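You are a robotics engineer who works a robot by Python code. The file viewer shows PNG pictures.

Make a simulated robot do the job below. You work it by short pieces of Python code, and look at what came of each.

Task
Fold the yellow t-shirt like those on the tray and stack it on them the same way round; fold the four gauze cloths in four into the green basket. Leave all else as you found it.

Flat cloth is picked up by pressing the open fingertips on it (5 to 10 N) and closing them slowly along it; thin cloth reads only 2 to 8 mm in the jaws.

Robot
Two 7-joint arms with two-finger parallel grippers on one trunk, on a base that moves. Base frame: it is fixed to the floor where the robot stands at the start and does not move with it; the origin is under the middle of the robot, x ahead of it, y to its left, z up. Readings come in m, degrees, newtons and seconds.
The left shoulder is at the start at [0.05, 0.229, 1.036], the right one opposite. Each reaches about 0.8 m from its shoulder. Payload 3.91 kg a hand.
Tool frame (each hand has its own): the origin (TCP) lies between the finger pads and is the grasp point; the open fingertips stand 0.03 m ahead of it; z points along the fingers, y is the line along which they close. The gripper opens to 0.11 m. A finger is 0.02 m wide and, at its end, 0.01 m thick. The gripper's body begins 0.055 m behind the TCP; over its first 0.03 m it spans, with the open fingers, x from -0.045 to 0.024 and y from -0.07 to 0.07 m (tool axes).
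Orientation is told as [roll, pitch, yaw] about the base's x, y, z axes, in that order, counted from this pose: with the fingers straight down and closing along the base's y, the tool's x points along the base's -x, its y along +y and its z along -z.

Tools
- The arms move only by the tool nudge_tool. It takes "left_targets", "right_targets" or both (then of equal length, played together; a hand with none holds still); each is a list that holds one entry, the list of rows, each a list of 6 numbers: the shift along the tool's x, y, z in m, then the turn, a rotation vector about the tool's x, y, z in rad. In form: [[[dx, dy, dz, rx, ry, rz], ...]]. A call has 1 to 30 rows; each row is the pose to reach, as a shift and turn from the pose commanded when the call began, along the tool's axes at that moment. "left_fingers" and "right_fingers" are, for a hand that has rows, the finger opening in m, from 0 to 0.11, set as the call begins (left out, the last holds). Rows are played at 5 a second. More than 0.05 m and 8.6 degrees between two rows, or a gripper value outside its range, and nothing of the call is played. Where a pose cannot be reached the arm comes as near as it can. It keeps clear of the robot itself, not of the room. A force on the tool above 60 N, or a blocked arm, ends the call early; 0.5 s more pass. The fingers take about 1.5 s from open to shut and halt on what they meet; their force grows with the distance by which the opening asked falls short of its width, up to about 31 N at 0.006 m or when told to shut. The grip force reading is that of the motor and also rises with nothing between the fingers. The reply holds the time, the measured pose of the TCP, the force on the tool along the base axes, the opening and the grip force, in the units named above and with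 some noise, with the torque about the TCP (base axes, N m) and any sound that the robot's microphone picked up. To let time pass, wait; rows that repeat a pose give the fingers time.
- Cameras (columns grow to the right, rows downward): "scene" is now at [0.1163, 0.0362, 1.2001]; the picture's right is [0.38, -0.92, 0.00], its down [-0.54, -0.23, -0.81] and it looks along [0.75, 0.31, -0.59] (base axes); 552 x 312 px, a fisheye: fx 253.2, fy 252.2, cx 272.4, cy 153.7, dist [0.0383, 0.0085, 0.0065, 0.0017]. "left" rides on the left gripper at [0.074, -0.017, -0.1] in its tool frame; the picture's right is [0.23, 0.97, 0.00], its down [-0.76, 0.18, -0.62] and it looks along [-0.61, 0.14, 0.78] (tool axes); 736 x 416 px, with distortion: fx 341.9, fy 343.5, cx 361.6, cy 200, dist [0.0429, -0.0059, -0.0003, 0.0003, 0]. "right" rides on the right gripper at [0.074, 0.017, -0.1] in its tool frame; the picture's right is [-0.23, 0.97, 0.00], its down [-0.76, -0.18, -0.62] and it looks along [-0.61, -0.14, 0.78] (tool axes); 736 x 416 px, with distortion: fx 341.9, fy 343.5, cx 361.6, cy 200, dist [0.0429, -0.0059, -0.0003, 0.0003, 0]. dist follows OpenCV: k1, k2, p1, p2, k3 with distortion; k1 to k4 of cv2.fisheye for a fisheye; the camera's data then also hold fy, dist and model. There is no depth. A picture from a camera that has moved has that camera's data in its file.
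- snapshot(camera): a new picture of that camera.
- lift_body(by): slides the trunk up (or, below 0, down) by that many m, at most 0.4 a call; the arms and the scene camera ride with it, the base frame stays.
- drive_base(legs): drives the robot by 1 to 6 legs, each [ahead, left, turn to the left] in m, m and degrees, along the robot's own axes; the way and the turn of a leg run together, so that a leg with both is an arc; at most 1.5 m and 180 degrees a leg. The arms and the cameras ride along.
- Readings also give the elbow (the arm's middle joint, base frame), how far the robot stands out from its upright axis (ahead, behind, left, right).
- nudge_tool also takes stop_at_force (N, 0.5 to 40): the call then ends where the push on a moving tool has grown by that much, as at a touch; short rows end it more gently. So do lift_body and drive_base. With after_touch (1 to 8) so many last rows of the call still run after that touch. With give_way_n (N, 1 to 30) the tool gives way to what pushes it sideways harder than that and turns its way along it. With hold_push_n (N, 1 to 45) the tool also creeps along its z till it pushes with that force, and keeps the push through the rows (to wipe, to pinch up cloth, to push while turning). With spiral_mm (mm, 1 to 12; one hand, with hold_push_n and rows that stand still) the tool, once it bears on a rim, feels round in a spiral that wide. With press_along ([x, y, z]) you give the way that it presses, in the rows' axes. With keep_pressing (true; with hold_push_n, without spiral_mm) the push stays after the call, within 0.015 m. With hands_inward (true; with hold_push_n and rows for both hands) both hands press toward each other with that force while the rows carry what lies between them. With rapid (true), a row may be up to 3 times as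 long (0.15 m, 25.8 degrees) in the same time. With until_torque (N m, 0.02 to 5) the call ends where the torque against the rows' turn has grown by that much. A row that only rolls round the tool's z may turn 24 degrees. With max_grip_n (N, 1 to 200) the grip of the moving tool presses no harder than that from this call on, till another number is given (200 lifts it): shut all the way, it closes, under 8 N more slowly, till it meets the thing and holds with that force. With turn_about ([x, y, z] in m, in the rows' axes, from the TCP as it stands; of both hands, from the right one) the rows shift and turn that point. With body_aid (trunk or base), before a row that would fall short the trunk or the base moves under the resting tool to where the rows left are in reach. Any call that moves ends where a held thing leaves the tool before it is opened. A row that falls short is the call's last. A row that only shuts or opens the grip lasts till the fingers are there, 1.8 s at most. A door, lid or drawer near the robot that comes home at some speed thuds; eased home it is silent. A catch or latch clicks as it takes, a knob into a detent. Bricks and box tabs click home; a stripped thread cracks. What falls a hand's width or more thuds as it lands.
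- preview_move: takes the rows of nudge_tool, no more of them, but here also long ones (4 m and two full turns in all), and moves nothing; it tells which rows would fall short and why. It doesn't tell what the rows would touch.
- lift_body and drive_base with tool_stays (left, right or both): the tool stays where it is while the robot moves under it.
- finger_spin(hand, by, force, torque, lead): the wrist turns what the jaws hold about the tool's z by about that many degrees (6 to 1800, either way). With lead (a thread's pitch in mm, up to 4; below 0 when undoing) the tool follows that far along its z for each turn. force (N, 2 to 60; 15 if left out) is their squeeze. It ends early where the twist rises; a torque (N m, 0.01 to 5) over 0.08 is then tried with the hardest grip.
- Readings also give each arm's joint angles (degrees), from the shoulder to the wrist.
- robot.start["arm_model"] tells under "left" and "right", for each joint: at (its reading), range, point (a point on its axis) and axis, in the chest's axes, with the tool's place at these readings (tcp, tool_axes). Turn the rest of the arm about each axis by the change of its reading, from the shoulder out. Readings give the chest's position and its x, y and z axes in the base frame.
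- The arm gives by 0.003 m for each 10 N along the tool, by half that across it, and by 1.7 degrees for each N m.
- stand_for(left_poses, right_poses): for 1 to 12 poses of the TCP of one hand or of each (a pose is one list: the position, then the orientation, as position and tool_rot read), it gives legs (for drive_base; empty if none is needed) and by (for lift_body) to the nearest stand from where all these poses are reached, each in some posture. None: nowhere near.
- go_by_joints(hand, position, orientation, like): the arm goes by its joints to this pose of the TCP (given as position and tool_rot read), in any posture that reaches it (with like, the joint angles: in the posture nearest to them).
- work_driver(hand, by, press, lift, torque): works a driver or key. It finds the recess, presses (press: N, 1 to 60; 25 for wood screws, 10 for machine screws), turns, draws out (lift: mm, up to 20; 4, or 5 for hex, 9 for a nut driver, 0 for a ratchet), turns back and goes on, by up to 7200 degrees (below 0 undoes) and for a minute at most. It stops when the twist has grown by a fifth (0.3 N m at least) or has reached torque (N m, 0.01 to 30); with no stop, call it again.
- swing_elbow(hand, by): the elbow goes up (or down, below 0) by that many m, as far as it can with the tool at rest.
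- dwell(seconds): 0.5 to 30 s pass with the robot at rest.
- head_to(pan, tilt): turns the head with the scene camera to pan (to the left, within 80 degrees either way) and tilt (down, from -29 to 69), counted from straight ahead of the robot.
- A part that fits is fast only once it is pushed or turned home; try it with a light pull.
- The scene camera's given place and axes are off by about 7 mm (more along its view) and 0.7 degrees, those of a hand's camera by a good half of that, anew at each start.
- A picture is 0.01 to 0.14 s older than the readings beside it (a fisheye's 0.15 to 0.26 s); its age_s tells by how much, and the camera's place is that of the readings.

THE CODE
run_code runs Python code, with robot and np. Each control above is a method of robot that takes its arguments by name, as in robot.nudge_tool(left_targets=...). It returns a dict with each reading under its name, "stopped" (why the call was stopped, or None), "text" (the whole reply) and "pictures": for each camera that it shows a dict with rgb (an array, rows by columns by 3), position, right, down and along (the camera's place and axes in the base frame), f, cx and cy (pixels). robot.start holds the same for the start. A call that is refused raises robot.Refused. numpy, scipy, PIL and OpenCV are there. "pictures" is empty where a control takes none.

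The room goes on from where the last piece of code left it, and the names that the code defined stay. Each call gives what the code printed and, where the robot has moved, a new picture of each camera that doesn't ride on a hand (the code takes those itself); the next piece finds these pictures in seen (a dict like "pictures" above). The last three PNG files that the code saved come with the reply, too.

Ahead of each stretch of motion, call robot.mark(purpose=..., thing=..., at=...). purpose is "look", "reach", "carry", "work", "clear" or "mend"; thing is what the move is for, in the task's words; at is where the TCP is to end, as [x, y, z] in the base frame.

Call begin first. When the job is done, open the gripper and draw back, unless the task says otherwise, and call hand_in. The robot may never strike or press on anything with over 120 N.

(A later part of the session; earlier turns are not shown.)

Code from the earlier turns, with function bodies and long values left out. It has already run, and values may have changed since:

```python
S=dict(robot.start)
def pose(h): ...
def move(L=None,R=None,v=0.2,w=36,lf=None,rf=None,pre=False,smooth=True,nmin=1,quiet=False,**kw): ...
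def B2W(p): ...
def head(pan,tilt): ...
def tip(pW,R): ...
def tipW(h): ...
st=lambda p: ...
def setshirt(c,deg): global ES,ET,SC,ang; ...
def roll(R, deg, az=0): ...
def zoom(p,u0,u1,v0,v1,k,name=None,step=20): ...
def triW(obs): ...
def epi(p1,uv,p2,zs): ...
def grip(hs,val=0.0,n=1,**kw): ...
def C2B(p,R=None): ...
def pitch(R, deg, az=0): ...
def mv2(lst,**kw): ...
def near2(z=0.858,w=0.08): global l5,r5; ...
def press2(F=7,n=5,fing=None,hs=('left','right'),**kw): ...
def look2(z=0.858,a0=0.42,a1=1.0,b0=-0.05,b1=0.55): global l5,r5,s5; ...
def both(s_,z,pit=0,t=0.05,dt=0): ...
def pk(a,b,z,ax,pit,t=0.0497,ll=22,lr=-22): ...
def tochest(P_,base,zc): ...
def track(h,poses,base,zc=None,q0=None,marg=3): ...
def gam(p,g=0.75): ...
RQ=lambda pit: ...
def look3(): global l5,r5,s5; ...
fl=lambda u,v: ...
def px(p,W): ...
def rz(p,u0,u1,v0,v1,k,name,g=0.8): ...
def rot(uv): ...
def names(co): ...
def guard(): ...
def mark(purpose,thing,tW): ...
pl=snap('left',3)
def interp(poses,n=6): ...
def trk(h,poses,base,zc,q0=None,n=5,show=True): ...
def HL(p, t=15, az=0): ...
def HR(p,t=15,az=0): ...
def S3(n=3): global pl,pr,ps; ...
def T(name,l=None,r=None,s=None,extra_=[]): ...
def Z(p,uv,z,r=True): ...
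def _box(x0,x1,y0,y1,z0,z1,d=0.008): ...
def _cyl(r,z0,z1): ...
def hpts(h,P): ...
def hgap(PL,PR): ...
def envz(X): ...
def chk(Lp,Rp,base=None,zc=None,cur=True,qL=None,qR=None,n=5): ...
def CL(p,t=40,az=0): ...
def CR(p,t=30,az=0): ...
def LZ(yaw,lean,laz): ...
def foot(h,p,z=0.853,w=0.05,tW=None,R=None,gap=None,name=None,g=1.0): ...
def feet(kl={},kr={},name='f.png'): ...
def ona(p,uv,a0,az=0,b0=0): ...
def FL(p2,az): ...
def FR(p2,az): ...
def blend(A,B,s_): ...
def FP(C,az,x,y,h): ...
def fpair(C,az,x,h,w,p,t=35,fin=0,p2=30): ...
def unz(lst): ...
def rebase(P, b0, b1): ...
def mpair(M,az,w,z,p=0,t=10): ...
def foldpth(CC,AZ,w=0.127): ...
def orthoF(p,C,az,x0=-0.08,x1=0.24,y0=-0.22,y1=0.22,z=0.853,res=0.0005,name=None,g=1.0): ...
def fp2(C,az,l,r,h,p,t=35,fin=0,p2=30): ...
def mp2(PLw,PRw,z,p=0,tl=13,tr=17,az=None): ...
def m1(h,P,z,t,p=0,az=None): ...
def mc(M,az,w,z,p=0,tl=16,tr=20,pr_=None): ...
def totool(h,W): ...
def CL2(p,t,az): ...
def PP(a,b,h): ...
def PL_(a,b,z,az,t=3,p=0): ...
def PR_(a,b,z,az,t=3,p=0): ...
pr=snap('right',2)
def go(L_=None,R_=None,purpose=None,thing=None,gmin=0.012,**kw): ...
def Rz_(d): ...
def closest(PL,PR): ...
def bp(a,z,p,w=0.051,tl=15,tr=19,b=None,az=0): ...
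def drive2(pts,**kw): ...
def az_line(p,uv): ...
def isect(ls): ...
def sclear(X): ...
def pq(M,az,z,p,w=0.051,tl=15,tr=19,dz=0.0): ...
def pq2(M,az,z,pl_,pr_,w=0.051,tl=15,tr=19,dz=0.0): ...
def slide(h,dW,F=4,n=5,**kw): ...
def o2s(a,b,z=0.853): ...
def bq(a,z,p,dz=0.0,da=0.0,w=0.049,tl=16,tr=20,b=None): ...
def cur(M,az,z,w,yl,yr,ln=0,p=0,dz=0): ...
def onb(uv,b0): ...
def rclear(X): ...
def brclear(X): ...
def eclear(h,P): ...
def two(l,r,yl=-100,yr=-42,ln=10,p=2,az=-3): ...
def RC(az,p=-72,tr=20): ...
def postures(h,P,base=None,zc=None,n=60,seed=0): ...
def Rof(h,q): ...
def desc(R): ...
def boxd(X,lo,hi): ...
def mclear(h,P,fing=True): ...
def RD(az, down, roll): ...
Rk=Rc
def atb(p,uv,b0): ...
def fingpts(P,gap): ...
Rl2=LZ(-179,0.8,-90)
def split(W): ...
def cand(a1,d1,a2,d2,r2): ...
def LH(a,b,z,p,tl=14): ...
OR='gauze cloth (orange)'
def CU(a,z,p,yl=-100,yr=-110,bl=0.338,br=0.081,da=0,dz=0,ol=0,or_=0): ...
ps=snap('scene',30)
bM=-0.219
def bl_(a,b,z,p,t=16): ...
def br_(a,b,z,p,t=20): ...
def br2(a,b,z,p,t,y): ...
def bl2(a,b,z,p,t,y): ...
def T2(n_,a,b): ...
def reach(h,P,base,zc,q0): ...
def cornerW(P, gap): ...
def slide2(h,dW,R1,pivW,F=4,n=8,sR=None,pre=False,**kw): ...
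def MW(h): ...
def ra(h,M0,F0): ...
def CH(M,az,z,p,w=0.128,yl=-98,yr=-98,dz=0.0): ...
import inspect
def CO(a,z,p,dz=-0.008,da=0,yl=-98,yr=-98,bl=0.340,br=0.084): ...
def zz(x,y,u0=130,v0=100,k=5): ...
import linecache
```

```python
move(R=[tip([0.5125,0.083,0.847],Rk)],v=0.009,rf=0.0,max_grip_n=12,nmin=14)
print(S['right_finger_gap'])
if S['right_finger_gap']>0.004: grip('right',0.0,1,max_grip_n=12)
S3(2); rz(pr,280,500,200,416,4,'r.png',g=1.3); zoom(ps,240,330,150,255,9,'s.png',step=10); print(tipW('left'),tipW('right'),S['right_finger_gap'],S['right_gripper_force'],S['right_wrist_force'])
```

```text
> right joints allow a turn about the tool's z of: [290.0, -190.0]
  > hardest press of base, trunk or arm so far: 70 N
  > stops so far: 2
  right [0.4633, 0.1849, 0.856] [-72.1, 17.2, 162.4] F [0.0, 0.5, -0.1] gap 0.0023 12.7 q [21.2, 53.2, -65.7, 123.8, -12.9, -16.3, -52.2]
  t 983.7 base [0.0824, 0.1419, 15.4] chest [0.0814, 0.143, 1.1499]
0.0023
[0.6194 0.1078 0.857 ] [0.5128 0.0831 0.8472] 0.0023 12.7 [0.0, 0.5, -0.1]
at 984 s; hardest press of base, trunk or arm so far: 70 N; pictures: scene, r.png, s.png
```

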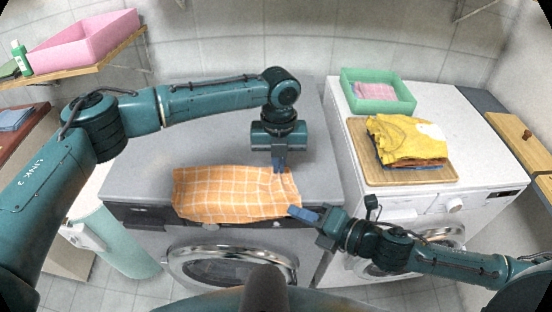

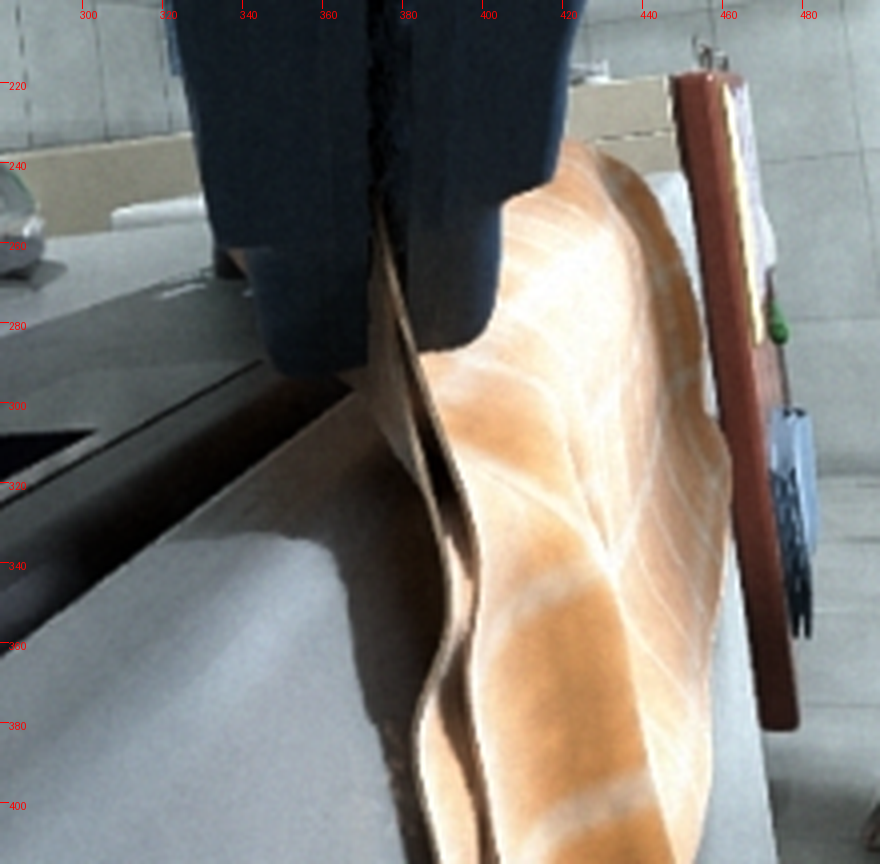

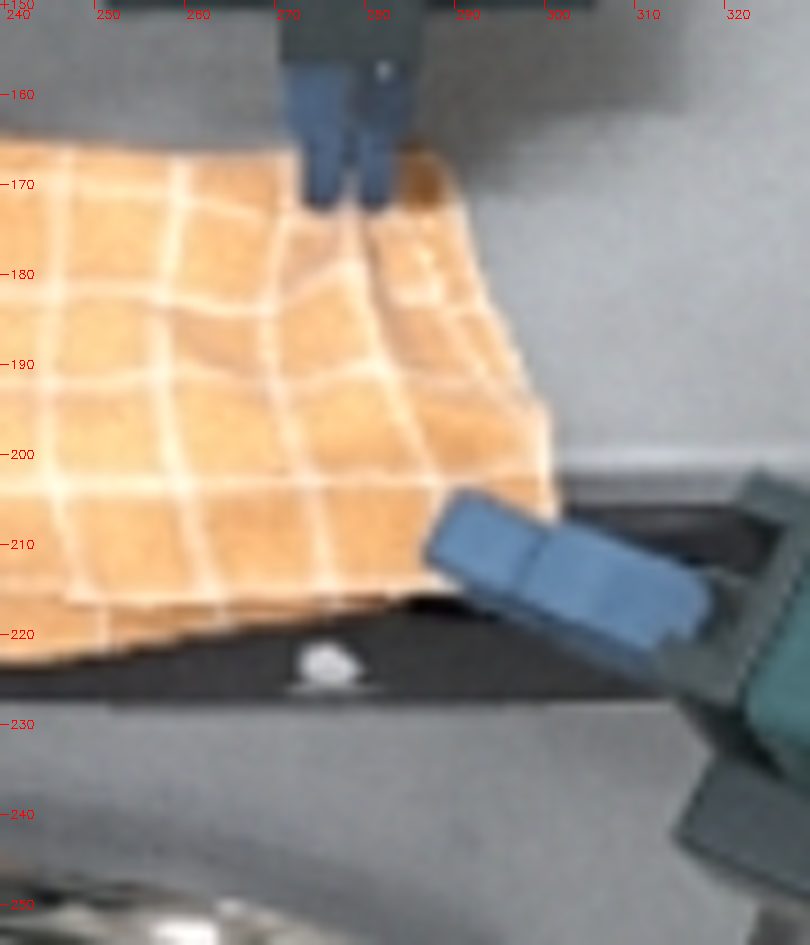

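```python
W0=(tip([0.620,0.108,0.868],Rl2),tip([0.5135,0.087,0.872],RD(58,18,17)))
W1=(pq2([0.570,0.108],-91,0.893,6,0,w=0.054,tl=8,dz=0.01)[0],tip([0.518,0.096,0.907],RD(76,24,15)))
W2=(pq2([0.578,0.122],-92,0.935,12,0,w=0.054,tl=16)[0],tip([0.526,0.114,0.952],RD(88,42,5)))
W3=pq2([0.59,0.165],-90,1.02,8,-25,w=0.052,tl=17,tr=19,dz=0.02)
Lp,Rp=split([W0,W1,W2,W3]); chk(Lp,Rp)
tp=lambda P:B2W(P[0]+0.03*P[1][:,2])
print([round(float(np.linalg.norm(tp(a_)-tp(b_))),3) for a_,b_ in zip(interp([pose('left')]+Lp,2),interp([pose('right')]+Rp,2))])
print(np.round([mclear('right',P) for P in interp([pose('right')]+Rp[:3],3)],3))
ok=go(Lp,Rp,'carry',OR,v=0.12,w=32,max_grip_n=12)
S3(2); zoom(ps,130,380,40,260,4,'s.png',step=20); rz(pr,0,736,0,416,1,'r.png'); rz(pl,0,736,0,416,1,'l.png')
```

```text
0 L 0.000 [83, 7, -93, 71, 86, -83, -116] R 0.000 [21, 53, -66, 124, -13, -17, -52] elbR b -0.35 z 0.97 elbL z 1.11 gap 0.099 env 0.090 0.021
1 L 0.000 [84, 8, -93, 72, 86, -84, -115] R 0.000 [36, 57, -76, 125, -2, -14, -55] elbR b -0.36 z 0.97 elbL z 1.11 gap 0.090 env 0.092 0.026
2 L 0.000 [84, 7, -88, 64, 94, -88, -126] R 0.000 [89, 53, -121, 120, 23, 4, -57] elbR b -0.36 z 1.02 elbL z 1.12 gap 0.066 env 0.103 0.026
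3 L 0.000 [86, 7, -83, 54, 103, -96, -136] R 0.000 [125, 28, -144, 115, 11, 17, -13] elbR b -0.33 z 1.17 elbL z 1.12 gap 0.037 env 0.117 0.047
4 L 0.000 [94, 9, -82, 51, 105, -106, -136] R 0.000 [155, -3, -144, 115, -13, 13, 48] elbR b -0.22 z 1.32 elbL z 1.14 gap 0.030 env 0.103 0.129
[0.11, 0.109, 0.109, 0.108, 0.108, 0.108, 0.107, 0.106, 0.106]
[0.031 0.029 0.029 0.034 0.024 0.023 0.033 0.057 0.081 0.105]
min gap 0.029 env 0.020 elbR b -0.36
preview 13 rows: every row is in reach
  > left joints allow a turn about the tool's z of: [30.0, -320.0]
  > right joints allow a turn about the tool's z of: [140.0, -270.0]
  > hardest press of base, trunk or arm so far: 70 N
  > stops so far: 2
  left [0.5865, 0.3294, 1.0382] [8.5, -16.6, -167.6] F [-0.5, 1.2, 0.0] gap 0.002 16.2 q [93.8, 8.6, -82.3, 50.8, 105.4, -105.5, -135.6]
  right [0.4725, 0.282, 1.0563] [-26.8, 17.1, -173.7] F [0.0, 0.4, 0.0] gap 0.0023 12.7 q [156.7, -5.2, -146.5, 115.7, 8.4, 12.3, 27.9]
  t 987.0 base [0.0824, 0.1418, 15.4] chest [0.0815, 0.1429, 1.15]
at 987 s; hardest press of base, trunk or arm so far: 70 N; pictures: scene, s.png, r.png, l.png
```

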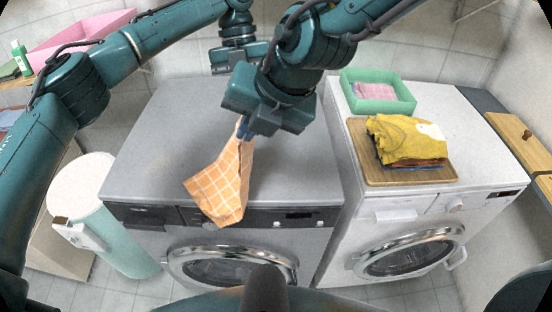

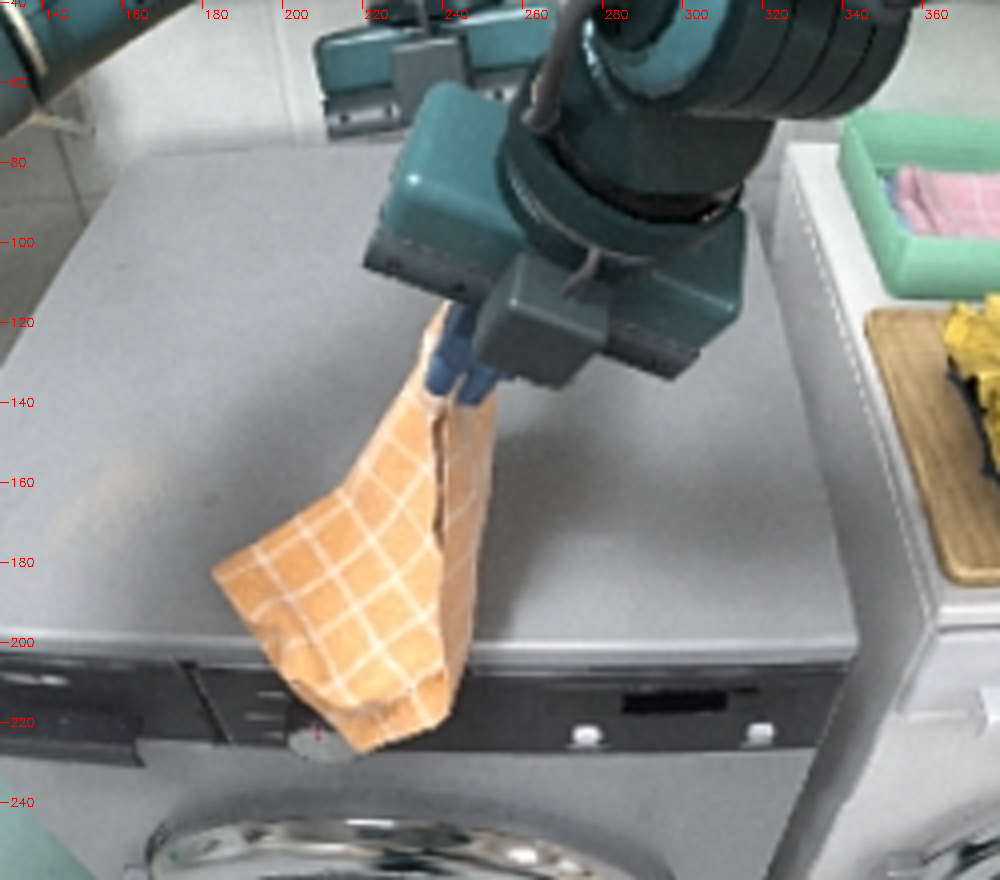

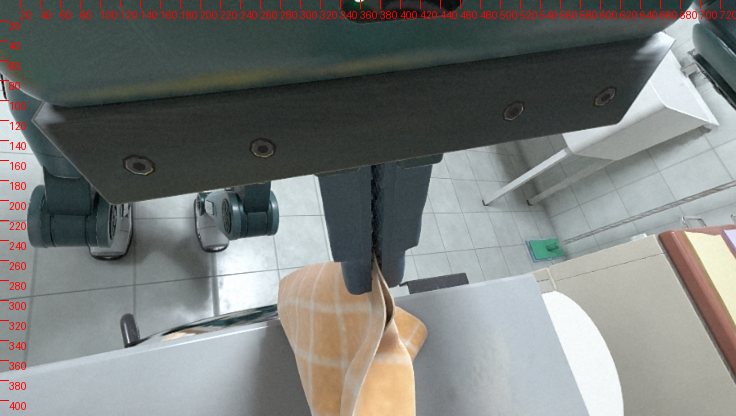

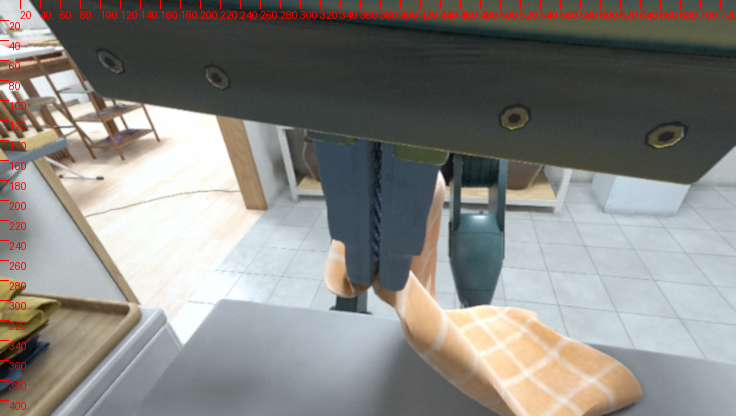

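```python
w_=0.052
Wp=[pq2([0.605,0.20],-80,1.135,8,-8,w_,tl=17,tr=21,dz=0.018), pq2([0.655,0.17],-38,1.2,30,30,w_,tl=17,tr=21,dz=0.018), pq2([0.737,0.12],0,1.25,52,52,w_,tl=17,tr=21,dz=0.018)]
chk(*split(Wp))
ok=go(*split(Wp),'carry',OR,v=0.14,w=32)
S3(3)
rz(pl,0,736,0,416,1,'a.png'); rz(pr,0,736,0,416,1,'b.png'); zoom(ps,180,380,0,180,5,'c.png',20)
```

```text
0 L 0.000 [94, 9, -82, 51, 105, -106, -136] R 0.000 [155, -2, -144, 116, -12, 12, 46] elbR b -0.09 z 1.42 elbL z 1.17 gap 0.043 env 0.103 0.227
1 L 0.000 [110, 9, -94, 39, 121, -112, -135] R 0.000 [162, -8, -138, 92, -14, 48, 41] elbR b -0.08 z 1.43 elbL z 1.18 gap 0.044 env 0.074 0.241
2 L 0.000 [115, 30, -90, 67, 122, -80, -92] R 0.000 [162, -5, -138, 87, -40, 53, 0] elbR b -0.07 z 1.43 elbL z 1.26 gap 0.048 env 0.072 0.224
3 L 0.000 [128, 27, -104, 85, 89, -54, -33] R 0.000 [148, 19, -134, 84, -57, 33, -47] elbR b -0.20 z 1.40 elbL z 1.27 gap 0.045 env 0.121 0.125
min gap 0.044 env 0.072 elbR b -0.20
preview 22 rows: every row is in reach
  > left joints allow a turn about the tool's z of: [130.0, -210.0]
  > right joints allow a turn about the tool's z of: [230.0, -130.0]
  > hardest press of base, trunk or arm so far: 70 N
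  > stops so far: 2
  left [0.6454, 0.3579, 1.2585] [53.2, -10.2, -88.8] F [-0.8, 0.9, 0.0] gap 0.002 16.2 q [115.3, 27.5, -85.6, 84.7, 77.3, -65.4, -35.3]
  right [0.6767, 0.2384, 1.2758] [53.7, 12.5, -58.5] F [0.1, 0.3, 0.5] gap 0.0023 12.8 q [136.6, 26.1, -115.4, 83.6, -77.6, 45.3, -39.4]
  t 991.8 base [0.0824, 0.1419, 15.4] chest [0.0814, 0.143, 1.1502]
at 992 s; hardest press of base, trunk or arm so far: 70 N; pictures: scene, a.png, b.png, c.png
```

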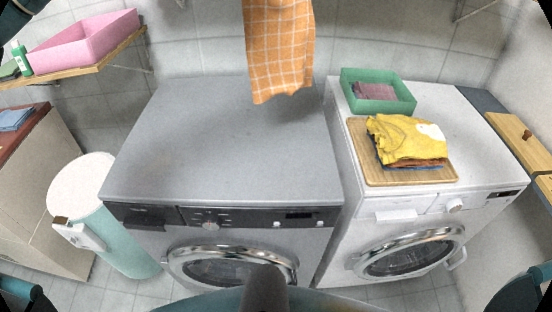

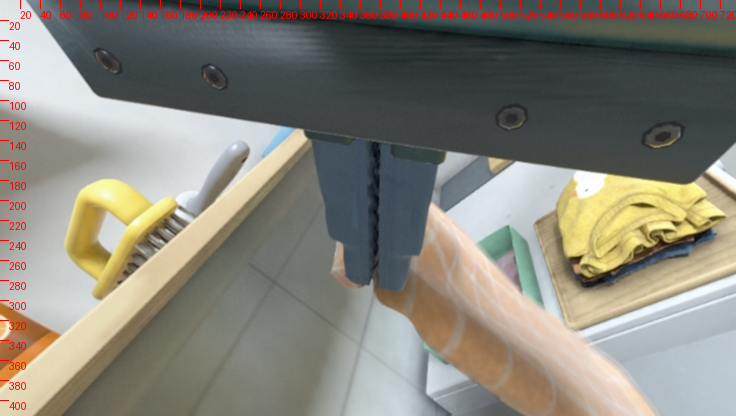

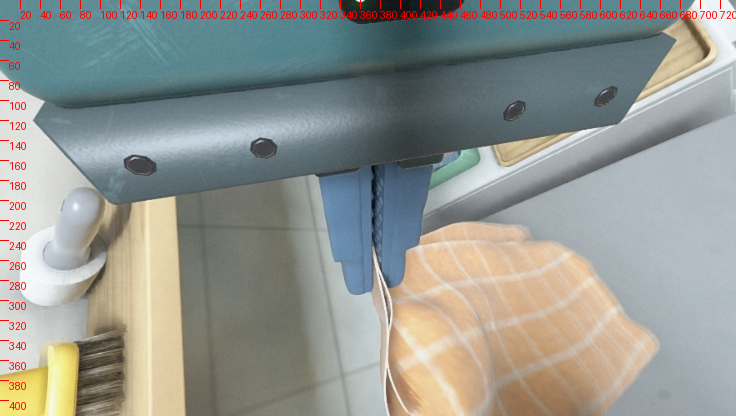

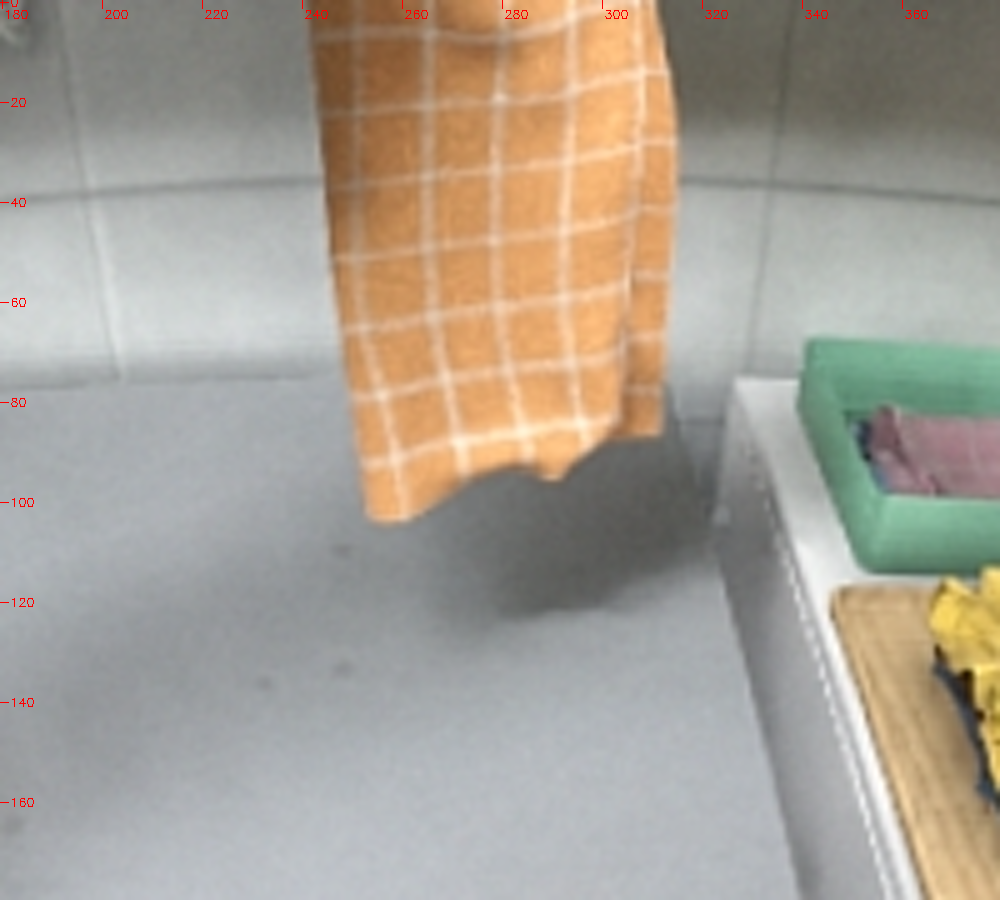

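```python
rz(pr,380,700,190,400,4,'b.png',g=1.0)
T('fold bottom',r=(659,349),s=(253.5,102.5))
T('mid hem',r=(585,259),s=(290,95))
T('right hem back',r=(528,231),s=(312,86))
print(tipW('left'),tipW('right'))
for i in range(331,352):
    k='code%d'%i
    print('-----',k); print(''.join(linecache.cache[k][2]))
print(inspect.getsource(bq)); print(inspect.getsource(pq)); print(bM)
```

```text
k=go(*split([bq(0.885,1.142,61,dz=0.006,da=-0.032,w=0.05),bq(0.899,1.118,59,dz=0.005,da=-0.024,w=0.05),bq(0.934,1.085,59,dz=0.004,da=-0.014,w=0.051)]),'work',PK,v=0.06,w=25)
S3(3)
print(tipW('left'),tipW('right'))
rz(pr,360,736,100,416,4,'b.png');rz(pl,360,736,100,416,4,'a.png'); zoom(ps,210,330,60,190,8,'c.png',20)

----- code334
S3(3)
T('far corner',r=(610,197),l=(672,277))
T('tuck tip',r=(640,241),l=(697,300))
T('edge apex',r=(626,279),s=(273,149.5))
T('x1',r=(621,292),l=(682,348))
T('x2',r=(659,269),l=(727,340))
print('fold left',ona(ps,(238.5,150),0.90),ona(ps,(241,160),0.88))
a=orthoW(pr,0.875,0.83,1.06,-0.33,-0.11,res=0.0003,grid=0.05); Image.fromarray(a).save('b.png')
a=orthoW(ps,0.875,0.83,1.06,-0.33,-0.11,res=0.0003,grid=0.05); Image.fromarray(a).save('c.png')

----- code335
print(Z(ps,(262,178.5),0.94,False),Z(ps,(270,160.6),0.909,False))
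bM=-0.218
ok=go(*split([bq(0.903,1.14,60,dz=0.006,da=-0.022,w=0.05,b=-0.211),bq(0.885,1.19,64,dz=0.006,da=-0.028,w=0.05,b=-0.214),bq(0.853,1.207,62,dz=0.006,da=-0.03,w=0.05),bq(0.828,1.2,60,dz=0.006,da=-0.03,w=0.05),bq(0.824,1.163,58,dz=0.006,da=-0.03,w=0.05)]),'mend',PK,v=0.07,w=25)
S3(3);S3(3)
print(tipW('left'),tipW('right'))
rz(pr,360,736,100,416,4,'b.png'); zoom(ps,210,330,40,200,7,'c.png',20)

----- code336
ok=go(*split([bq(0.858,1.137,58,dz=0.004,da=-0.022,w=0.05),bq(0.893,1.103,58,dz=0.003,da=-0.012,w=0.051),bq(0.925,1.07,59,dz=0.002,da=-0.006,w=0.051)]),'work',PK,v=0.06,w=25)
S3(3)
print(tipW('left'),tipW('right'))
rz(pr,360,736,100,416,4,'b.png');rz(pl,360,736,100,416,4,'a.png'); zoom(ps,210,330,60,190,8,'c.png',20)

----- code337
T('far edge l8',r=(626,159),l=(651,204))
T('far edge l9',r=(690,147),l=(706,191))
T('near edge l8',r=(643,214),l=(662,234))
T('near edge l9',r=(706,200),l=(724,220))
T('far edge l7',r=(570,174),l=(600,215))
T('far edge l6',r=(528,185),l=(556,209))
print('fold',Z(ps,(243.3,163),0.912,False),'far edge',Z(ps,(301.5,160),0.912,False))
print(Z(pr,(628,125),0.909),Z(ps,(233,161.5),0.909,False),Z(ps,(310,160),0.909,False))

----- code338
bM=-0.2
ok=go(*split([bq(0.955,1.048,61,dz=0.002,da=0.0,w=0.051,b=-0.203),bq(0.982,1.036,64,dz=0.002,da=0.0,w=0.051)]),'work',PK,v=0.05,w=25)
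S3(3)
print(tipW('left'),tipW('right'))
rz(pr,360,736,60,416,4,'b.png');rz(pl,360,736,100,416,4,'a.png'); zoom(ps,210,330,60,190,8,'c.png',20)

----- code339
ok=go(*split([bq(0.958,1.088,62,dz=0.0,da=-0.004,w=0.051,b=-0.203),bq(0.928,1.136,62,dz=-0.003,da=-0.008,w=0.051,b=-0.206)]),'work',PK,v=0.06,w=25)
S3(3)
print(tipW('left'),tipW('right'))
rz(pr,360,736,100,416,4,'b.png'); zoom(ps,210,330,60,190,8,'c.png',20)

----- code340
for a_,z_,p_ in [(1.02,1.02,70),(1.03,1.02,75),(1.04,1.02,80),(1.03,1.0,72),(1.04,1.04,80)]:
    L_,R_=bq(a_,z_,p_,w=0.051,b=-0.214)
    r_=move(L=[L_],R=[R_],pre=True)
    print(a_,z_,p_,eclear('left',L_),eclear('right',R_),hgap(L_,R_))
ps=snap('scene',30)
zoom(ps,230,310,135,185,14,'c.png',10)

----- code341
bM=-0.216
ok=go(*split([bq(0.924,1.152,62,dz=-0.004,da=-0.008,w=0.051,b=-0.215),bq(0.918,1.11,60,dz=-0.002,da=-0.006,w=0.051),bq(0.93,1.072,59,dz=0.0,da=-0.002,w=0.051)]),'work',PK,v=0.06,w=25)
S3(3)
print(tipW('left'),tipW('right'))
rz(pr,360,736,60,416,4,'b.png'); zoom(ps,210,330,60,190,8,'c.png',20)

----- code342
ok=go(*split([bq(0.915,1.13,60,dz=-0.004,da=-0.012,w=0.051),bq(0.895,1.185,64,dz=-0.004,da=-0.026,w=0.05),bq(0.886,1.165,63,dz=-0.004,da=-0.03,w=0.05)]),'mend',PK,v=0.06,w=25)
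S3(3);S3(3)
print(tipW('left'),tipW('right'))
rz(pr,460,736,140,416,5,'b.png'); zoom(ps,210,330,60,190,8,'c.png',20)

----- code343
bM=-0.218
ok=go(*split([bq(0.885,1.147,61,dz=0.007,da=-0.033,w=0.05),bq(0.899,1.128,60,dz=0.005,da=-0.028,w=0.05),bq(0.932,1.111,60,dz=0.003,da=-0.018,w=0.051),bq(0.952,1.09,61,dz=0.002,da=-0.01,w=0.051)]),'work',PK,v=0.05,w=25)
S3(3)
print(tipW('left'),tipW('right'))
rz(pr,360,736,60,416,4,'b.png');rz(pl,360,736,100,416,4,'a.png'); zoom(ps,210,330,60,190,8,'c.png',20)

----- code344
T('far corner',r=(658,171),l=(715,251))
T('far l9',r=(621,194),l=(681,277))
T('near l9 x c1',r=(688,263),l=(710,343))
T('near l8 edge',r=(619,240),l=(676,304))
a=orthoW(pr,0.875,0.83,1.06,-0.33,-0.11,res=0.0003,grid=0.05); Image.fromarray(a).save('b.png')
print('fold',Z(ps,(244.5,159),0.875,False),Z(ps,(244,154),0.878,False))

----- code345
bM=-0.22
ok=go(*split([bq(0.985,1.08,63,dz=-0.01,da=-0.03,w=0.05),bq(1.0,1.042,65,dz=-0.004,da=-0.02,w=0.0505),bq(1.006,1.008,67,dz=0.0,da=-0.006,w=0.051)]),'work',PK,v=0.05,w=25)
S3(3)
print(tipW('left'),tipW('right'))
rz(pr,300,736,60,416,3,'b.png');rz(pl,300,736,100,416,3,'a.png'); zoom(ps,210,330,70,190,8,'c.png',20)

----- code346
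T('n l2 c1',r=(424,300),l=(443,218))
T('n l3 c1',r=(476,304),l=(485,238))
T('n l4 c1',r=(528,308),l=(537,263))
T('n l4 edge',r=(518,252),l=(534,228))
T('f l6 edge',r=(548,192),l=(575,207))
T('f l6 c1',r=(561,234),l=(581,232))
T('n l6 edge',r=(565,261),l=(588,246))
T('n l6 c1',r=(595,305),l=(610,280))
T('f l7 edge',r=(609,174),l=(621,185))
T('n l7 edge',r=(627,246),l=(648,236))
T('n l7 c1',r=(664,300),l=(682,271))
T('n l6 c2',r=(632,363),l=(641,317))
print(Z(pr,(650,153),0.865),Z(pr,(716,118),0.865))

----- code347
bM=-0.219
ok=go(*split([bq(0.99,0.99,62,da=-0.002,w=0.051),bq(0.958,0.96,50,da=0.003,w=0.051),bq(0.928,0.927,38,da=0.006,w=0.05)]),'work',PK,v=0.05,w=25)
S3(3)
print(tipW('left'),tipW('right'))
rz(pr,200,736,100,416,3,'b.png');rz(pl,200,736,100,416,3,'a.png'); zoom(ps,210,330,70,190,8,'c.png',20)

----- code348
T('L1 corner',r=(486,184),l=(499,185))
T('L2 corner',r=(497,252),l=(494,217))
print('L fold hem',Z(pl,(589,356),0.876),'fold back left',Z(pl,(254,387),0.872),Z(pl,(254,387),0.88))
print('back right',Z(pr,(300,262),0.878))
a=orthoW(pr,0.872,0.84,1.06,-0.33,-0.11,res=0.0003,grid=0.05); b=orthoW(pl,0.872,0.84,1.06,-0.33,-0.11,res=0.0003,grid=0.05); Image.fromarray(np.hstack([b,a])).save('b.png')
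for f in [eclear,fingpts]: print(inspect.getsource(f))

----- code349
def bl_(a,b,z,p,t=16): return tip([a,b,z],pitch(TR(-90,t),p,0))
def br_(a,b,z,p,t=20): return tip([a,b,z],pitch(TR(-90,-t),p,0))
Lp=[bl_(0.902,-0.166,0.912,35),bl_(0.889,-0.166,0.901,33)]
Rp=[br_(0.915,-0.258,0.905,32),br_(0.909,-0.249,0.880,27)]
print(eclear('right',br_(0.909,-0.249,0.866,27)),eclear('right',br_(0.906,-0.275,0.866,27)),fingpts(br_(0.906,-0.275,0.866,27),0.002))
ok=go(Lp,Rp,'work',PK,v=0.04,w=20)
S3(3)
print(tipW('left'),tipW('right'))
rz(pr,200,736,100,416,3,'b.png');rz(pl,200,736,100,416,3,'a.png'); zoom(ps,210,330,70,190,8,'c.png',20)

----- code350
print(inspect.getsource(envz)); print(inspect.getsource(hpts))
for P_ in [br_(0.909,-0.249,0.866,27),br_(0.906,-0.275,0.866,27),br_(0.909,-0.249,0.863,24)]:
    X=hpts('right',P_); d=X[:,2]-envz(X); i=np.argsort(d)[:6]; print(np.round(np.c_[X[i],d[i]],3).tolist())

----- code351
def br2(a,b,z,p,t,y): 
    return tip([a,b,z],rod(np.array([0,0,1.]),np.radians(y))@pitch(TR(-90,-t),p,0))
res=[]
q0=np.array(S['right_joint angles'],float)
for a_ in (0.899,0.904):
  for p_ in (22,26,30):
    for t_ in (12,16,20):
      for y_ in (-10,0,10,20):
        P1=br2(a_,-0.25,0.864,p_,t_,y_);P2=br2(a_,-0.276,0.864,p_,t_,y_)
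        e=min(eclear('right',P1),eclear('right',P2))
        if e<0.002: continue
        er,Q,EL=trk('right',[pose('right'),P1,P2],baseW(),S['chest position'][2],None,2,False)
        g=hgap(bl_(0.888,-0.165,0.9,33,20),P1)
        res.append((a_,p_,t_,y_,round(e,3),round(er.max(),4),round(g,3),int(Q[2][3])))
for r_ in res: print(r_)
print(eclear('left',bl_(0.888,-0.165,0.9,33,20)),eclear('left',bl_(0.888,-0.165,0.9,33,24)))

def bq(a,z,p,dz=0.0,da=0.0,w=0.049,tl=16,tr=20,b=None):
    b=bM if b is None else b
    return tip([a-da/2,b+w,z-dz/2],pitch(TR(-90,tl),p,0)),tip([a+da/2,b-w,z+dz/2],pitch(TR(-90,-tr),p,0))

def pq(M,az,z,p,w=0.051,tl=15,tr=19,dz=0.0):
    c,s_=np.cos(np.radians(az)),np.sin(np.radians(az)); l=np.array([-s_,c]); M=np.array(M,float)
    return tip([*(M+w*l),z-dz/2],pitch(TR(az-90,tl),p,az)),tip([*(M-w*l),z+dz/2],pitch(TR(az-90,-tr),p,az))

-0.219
at 992 s; hardest press of base, trunk or arm so far: 70 N; pictures: b.png
```

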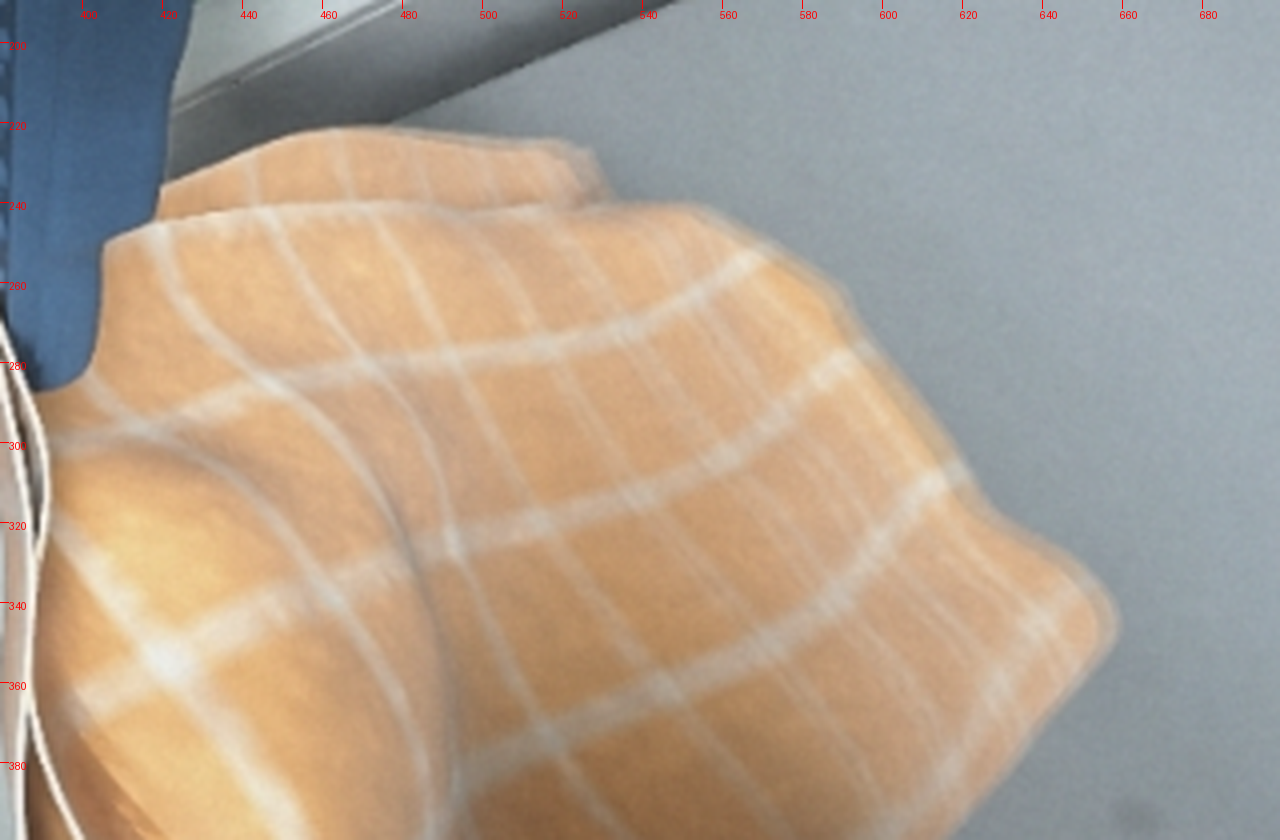

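```python
print(tipW('left'),tipW('right'))
T('fold bottom',r=(659,349),s=(253.5,102.5))
T('mid hem',r=(585,259),s=(290,95))
T('right hem back',r=(528,231),s=(312,86))
mark('carry',OR,[0.798,-0.222,1.25])
drive2([(0.178,-0.222,0)])
head(0,35)
S3(3);S3(3)
print(tipW('left'),tipW('right'))
rz(pr,360,736,100,416,3,'b.png'); zoom(ps,200,360,0,200,5,'c.png',20); rz(pl,360,736,100,416,3,'a.png')
```

```text
[0.738  0.1724 1.2408] [0.7372 0.0683 1.2585]
fold bottom [0.7044 0.1619 0.9865] [0.004, 0.004]
mid hem [0.7276 0.0796 0.9932] [0.0043, 0.0043]
right hem back [0.7661 0.0319 0.9962] [0.0026, 0.0026]
  > hardest press of base, trunk or arm so far: 70 N
  > stops so far: 2
  left [0.7949, 0.0352, 1.2586] [53.2, -10.2, -90.0] F [-0.5, 1.0, 0.0] gap 0.002 15.7 q [115.3, 27.5, -85.6, 84.7, 77.3, -65.4, -35.4]
  right [0.824, -0.0843, 1.2759] [53.6, 12.5, -59.6] F [0.5, 0.9, 0.7] gap 0.0023 12.6 q [136.7, 26.1, -115.4, 83.6, -77.6, 45.4, -39.3]
  t 996.2 base [0.2291, -0.1715, 14.3] chest [0.2274, -0.1692, 1.1502]
  legs [[0.06, -0.338, -0.6]] took 4.4 baseW [ 0.178 -0.224 -0.5  ]
[ 0.8001 -0.1787  1.2408] [ 0.7975 -0.2823  1.2585]
at 997 s; hardest press of base, trunk or arm so far: 70 N; pictures: scene, b.png, c.png, a.png
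```

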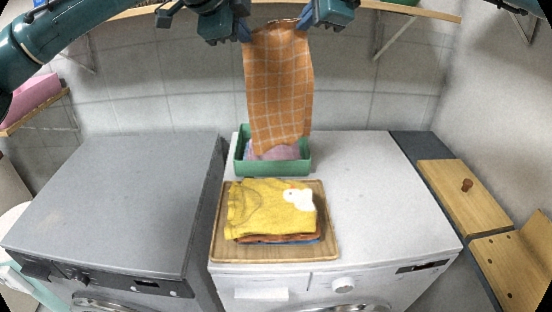

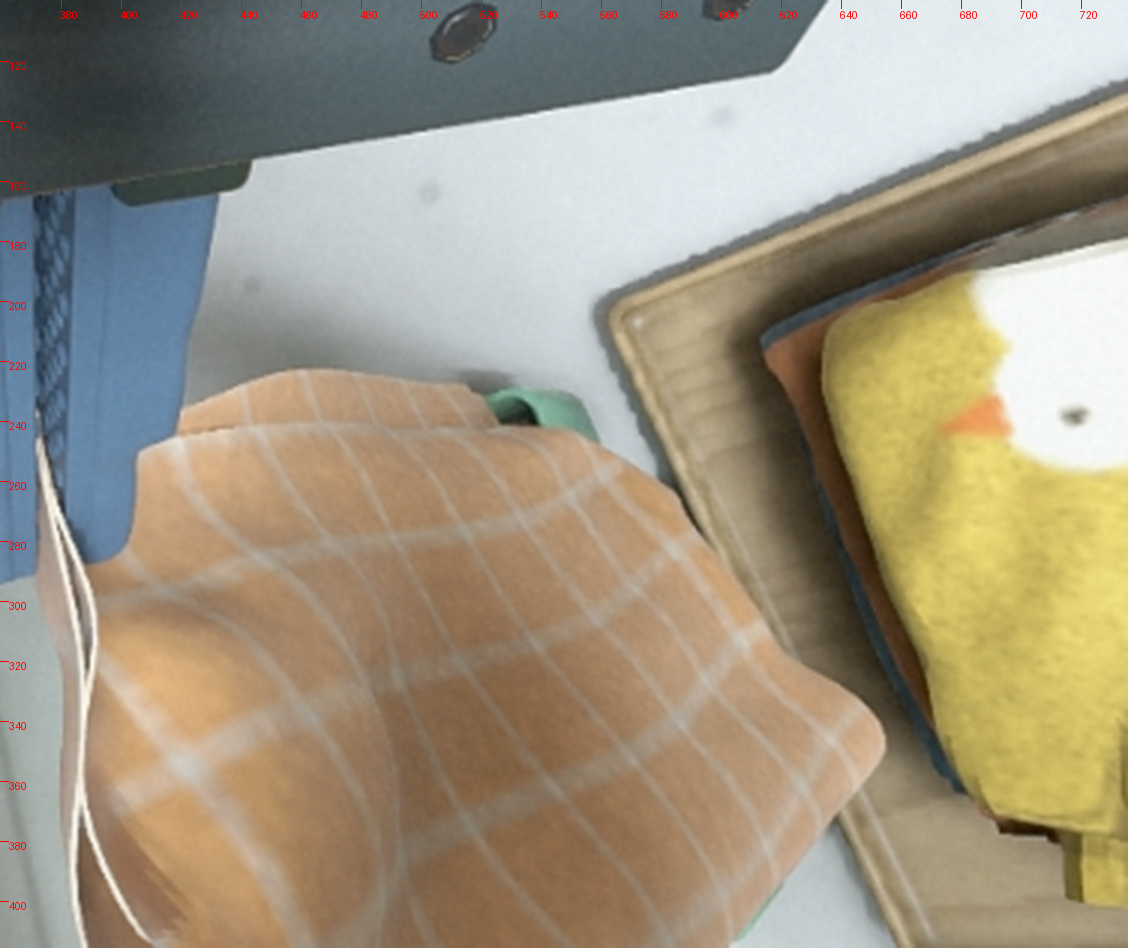

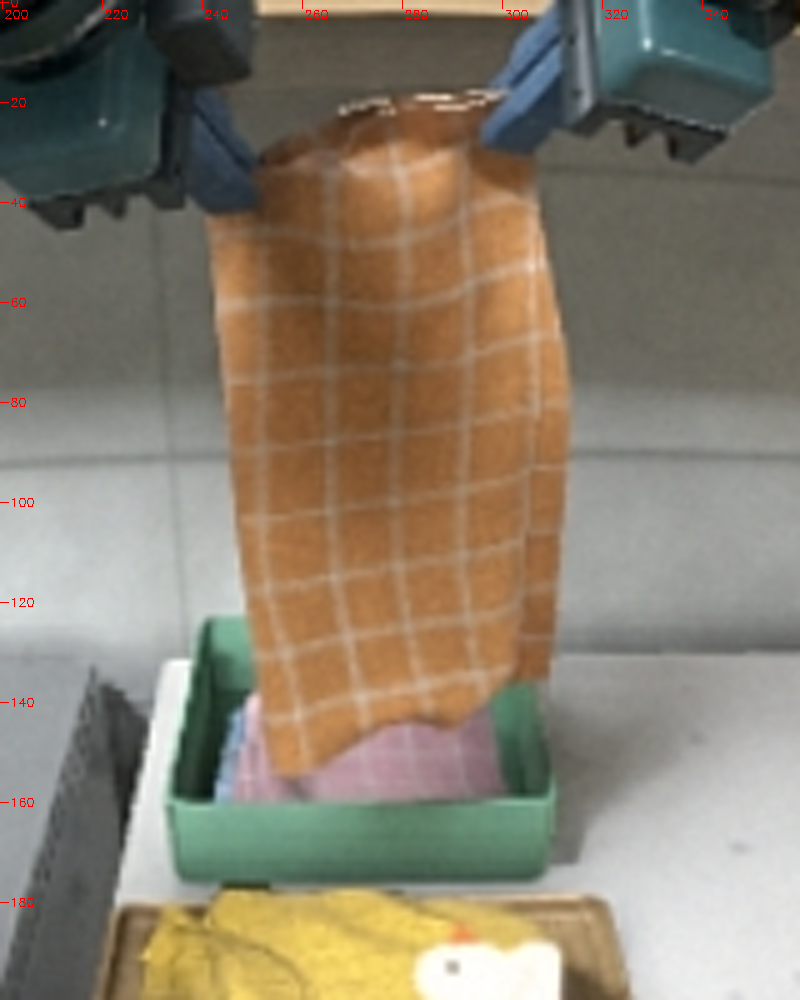

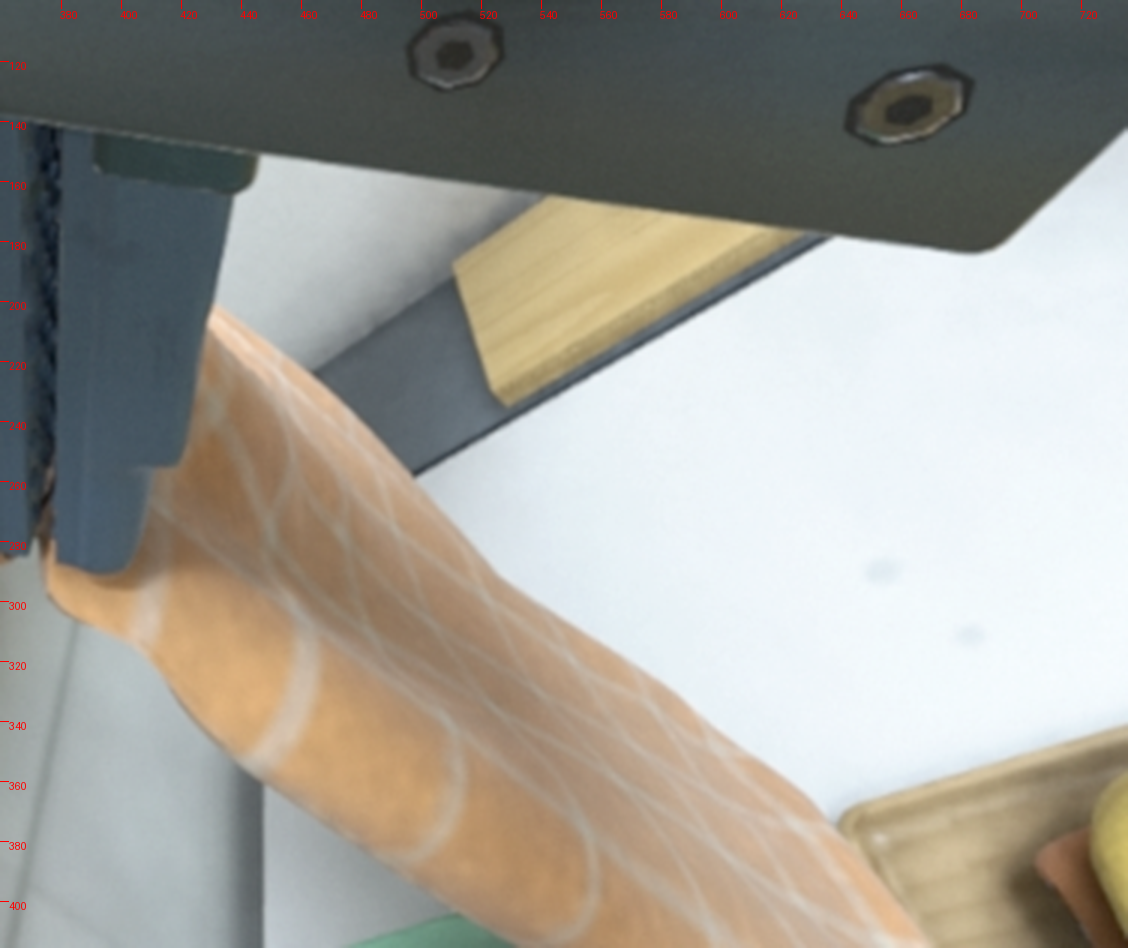

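```python
bM=-0.212
ok=go(*split([bq(0.826,1.228,58,dz=0.014,da=-0.018,w=0.052,b=-0.222),bq(0.860,1.198,63,dz=0.010,da=-0.03,w=0.051),bq(0.882,1.172,63,dz=0.009,da=-0.034,w=0.050)]),'carry',OR,v=0.08,w=25)
S3(3);S3(3)
print(tipW('left'),tipW('right'))
rz(pr,440,736,160,416,4,'b.png');rz(pl,440,736,160,416,4,'a.png'); zoom(ps,210,330,50,190,7,'c.png',20)
```

```text
min gap 0.046 env 0.017 elbR b -0.57
preview 9 rows: every row is in reach
  > left joints allow a turn about the tool's z of: [160.0, -270.0]
  > right joints allow a turn about the tool's z of: [240.0, -170.0]
  > hardest press of base, trunk or arm so far: 70 N
  > stops so far: 2
  left [0.8829, 0.0742, 1.1806] [63.9, -7.1, -89.4] F [-0.6, 1.0, 0.1] gap 0.002 16.2 q [104.4, 25.1, -91.9, 75.7, 58.2, -46.6, -32.8]
  right [0.8817, -0.0488, 1.1897] [64.6, 8.8, -57.0] F [0.6, 0.8, 0.9] gap 0.0023 12.8 q [127.6, 19.9, -125.3, 82.6, -109.2, 26.5, -14.7]
  t 999.6 base [0.2292, -0.1717, 14.3] chest [0.2275, -0.1696, 1.15]
[ 0.8983 -0.162   1.1675] [ 0.8651 -0.2621  1.177 ]
at 1000 s; hardest press of base, trunk or arm so far: 70 N; pictures: scene, b.png, a.png, c.png
```

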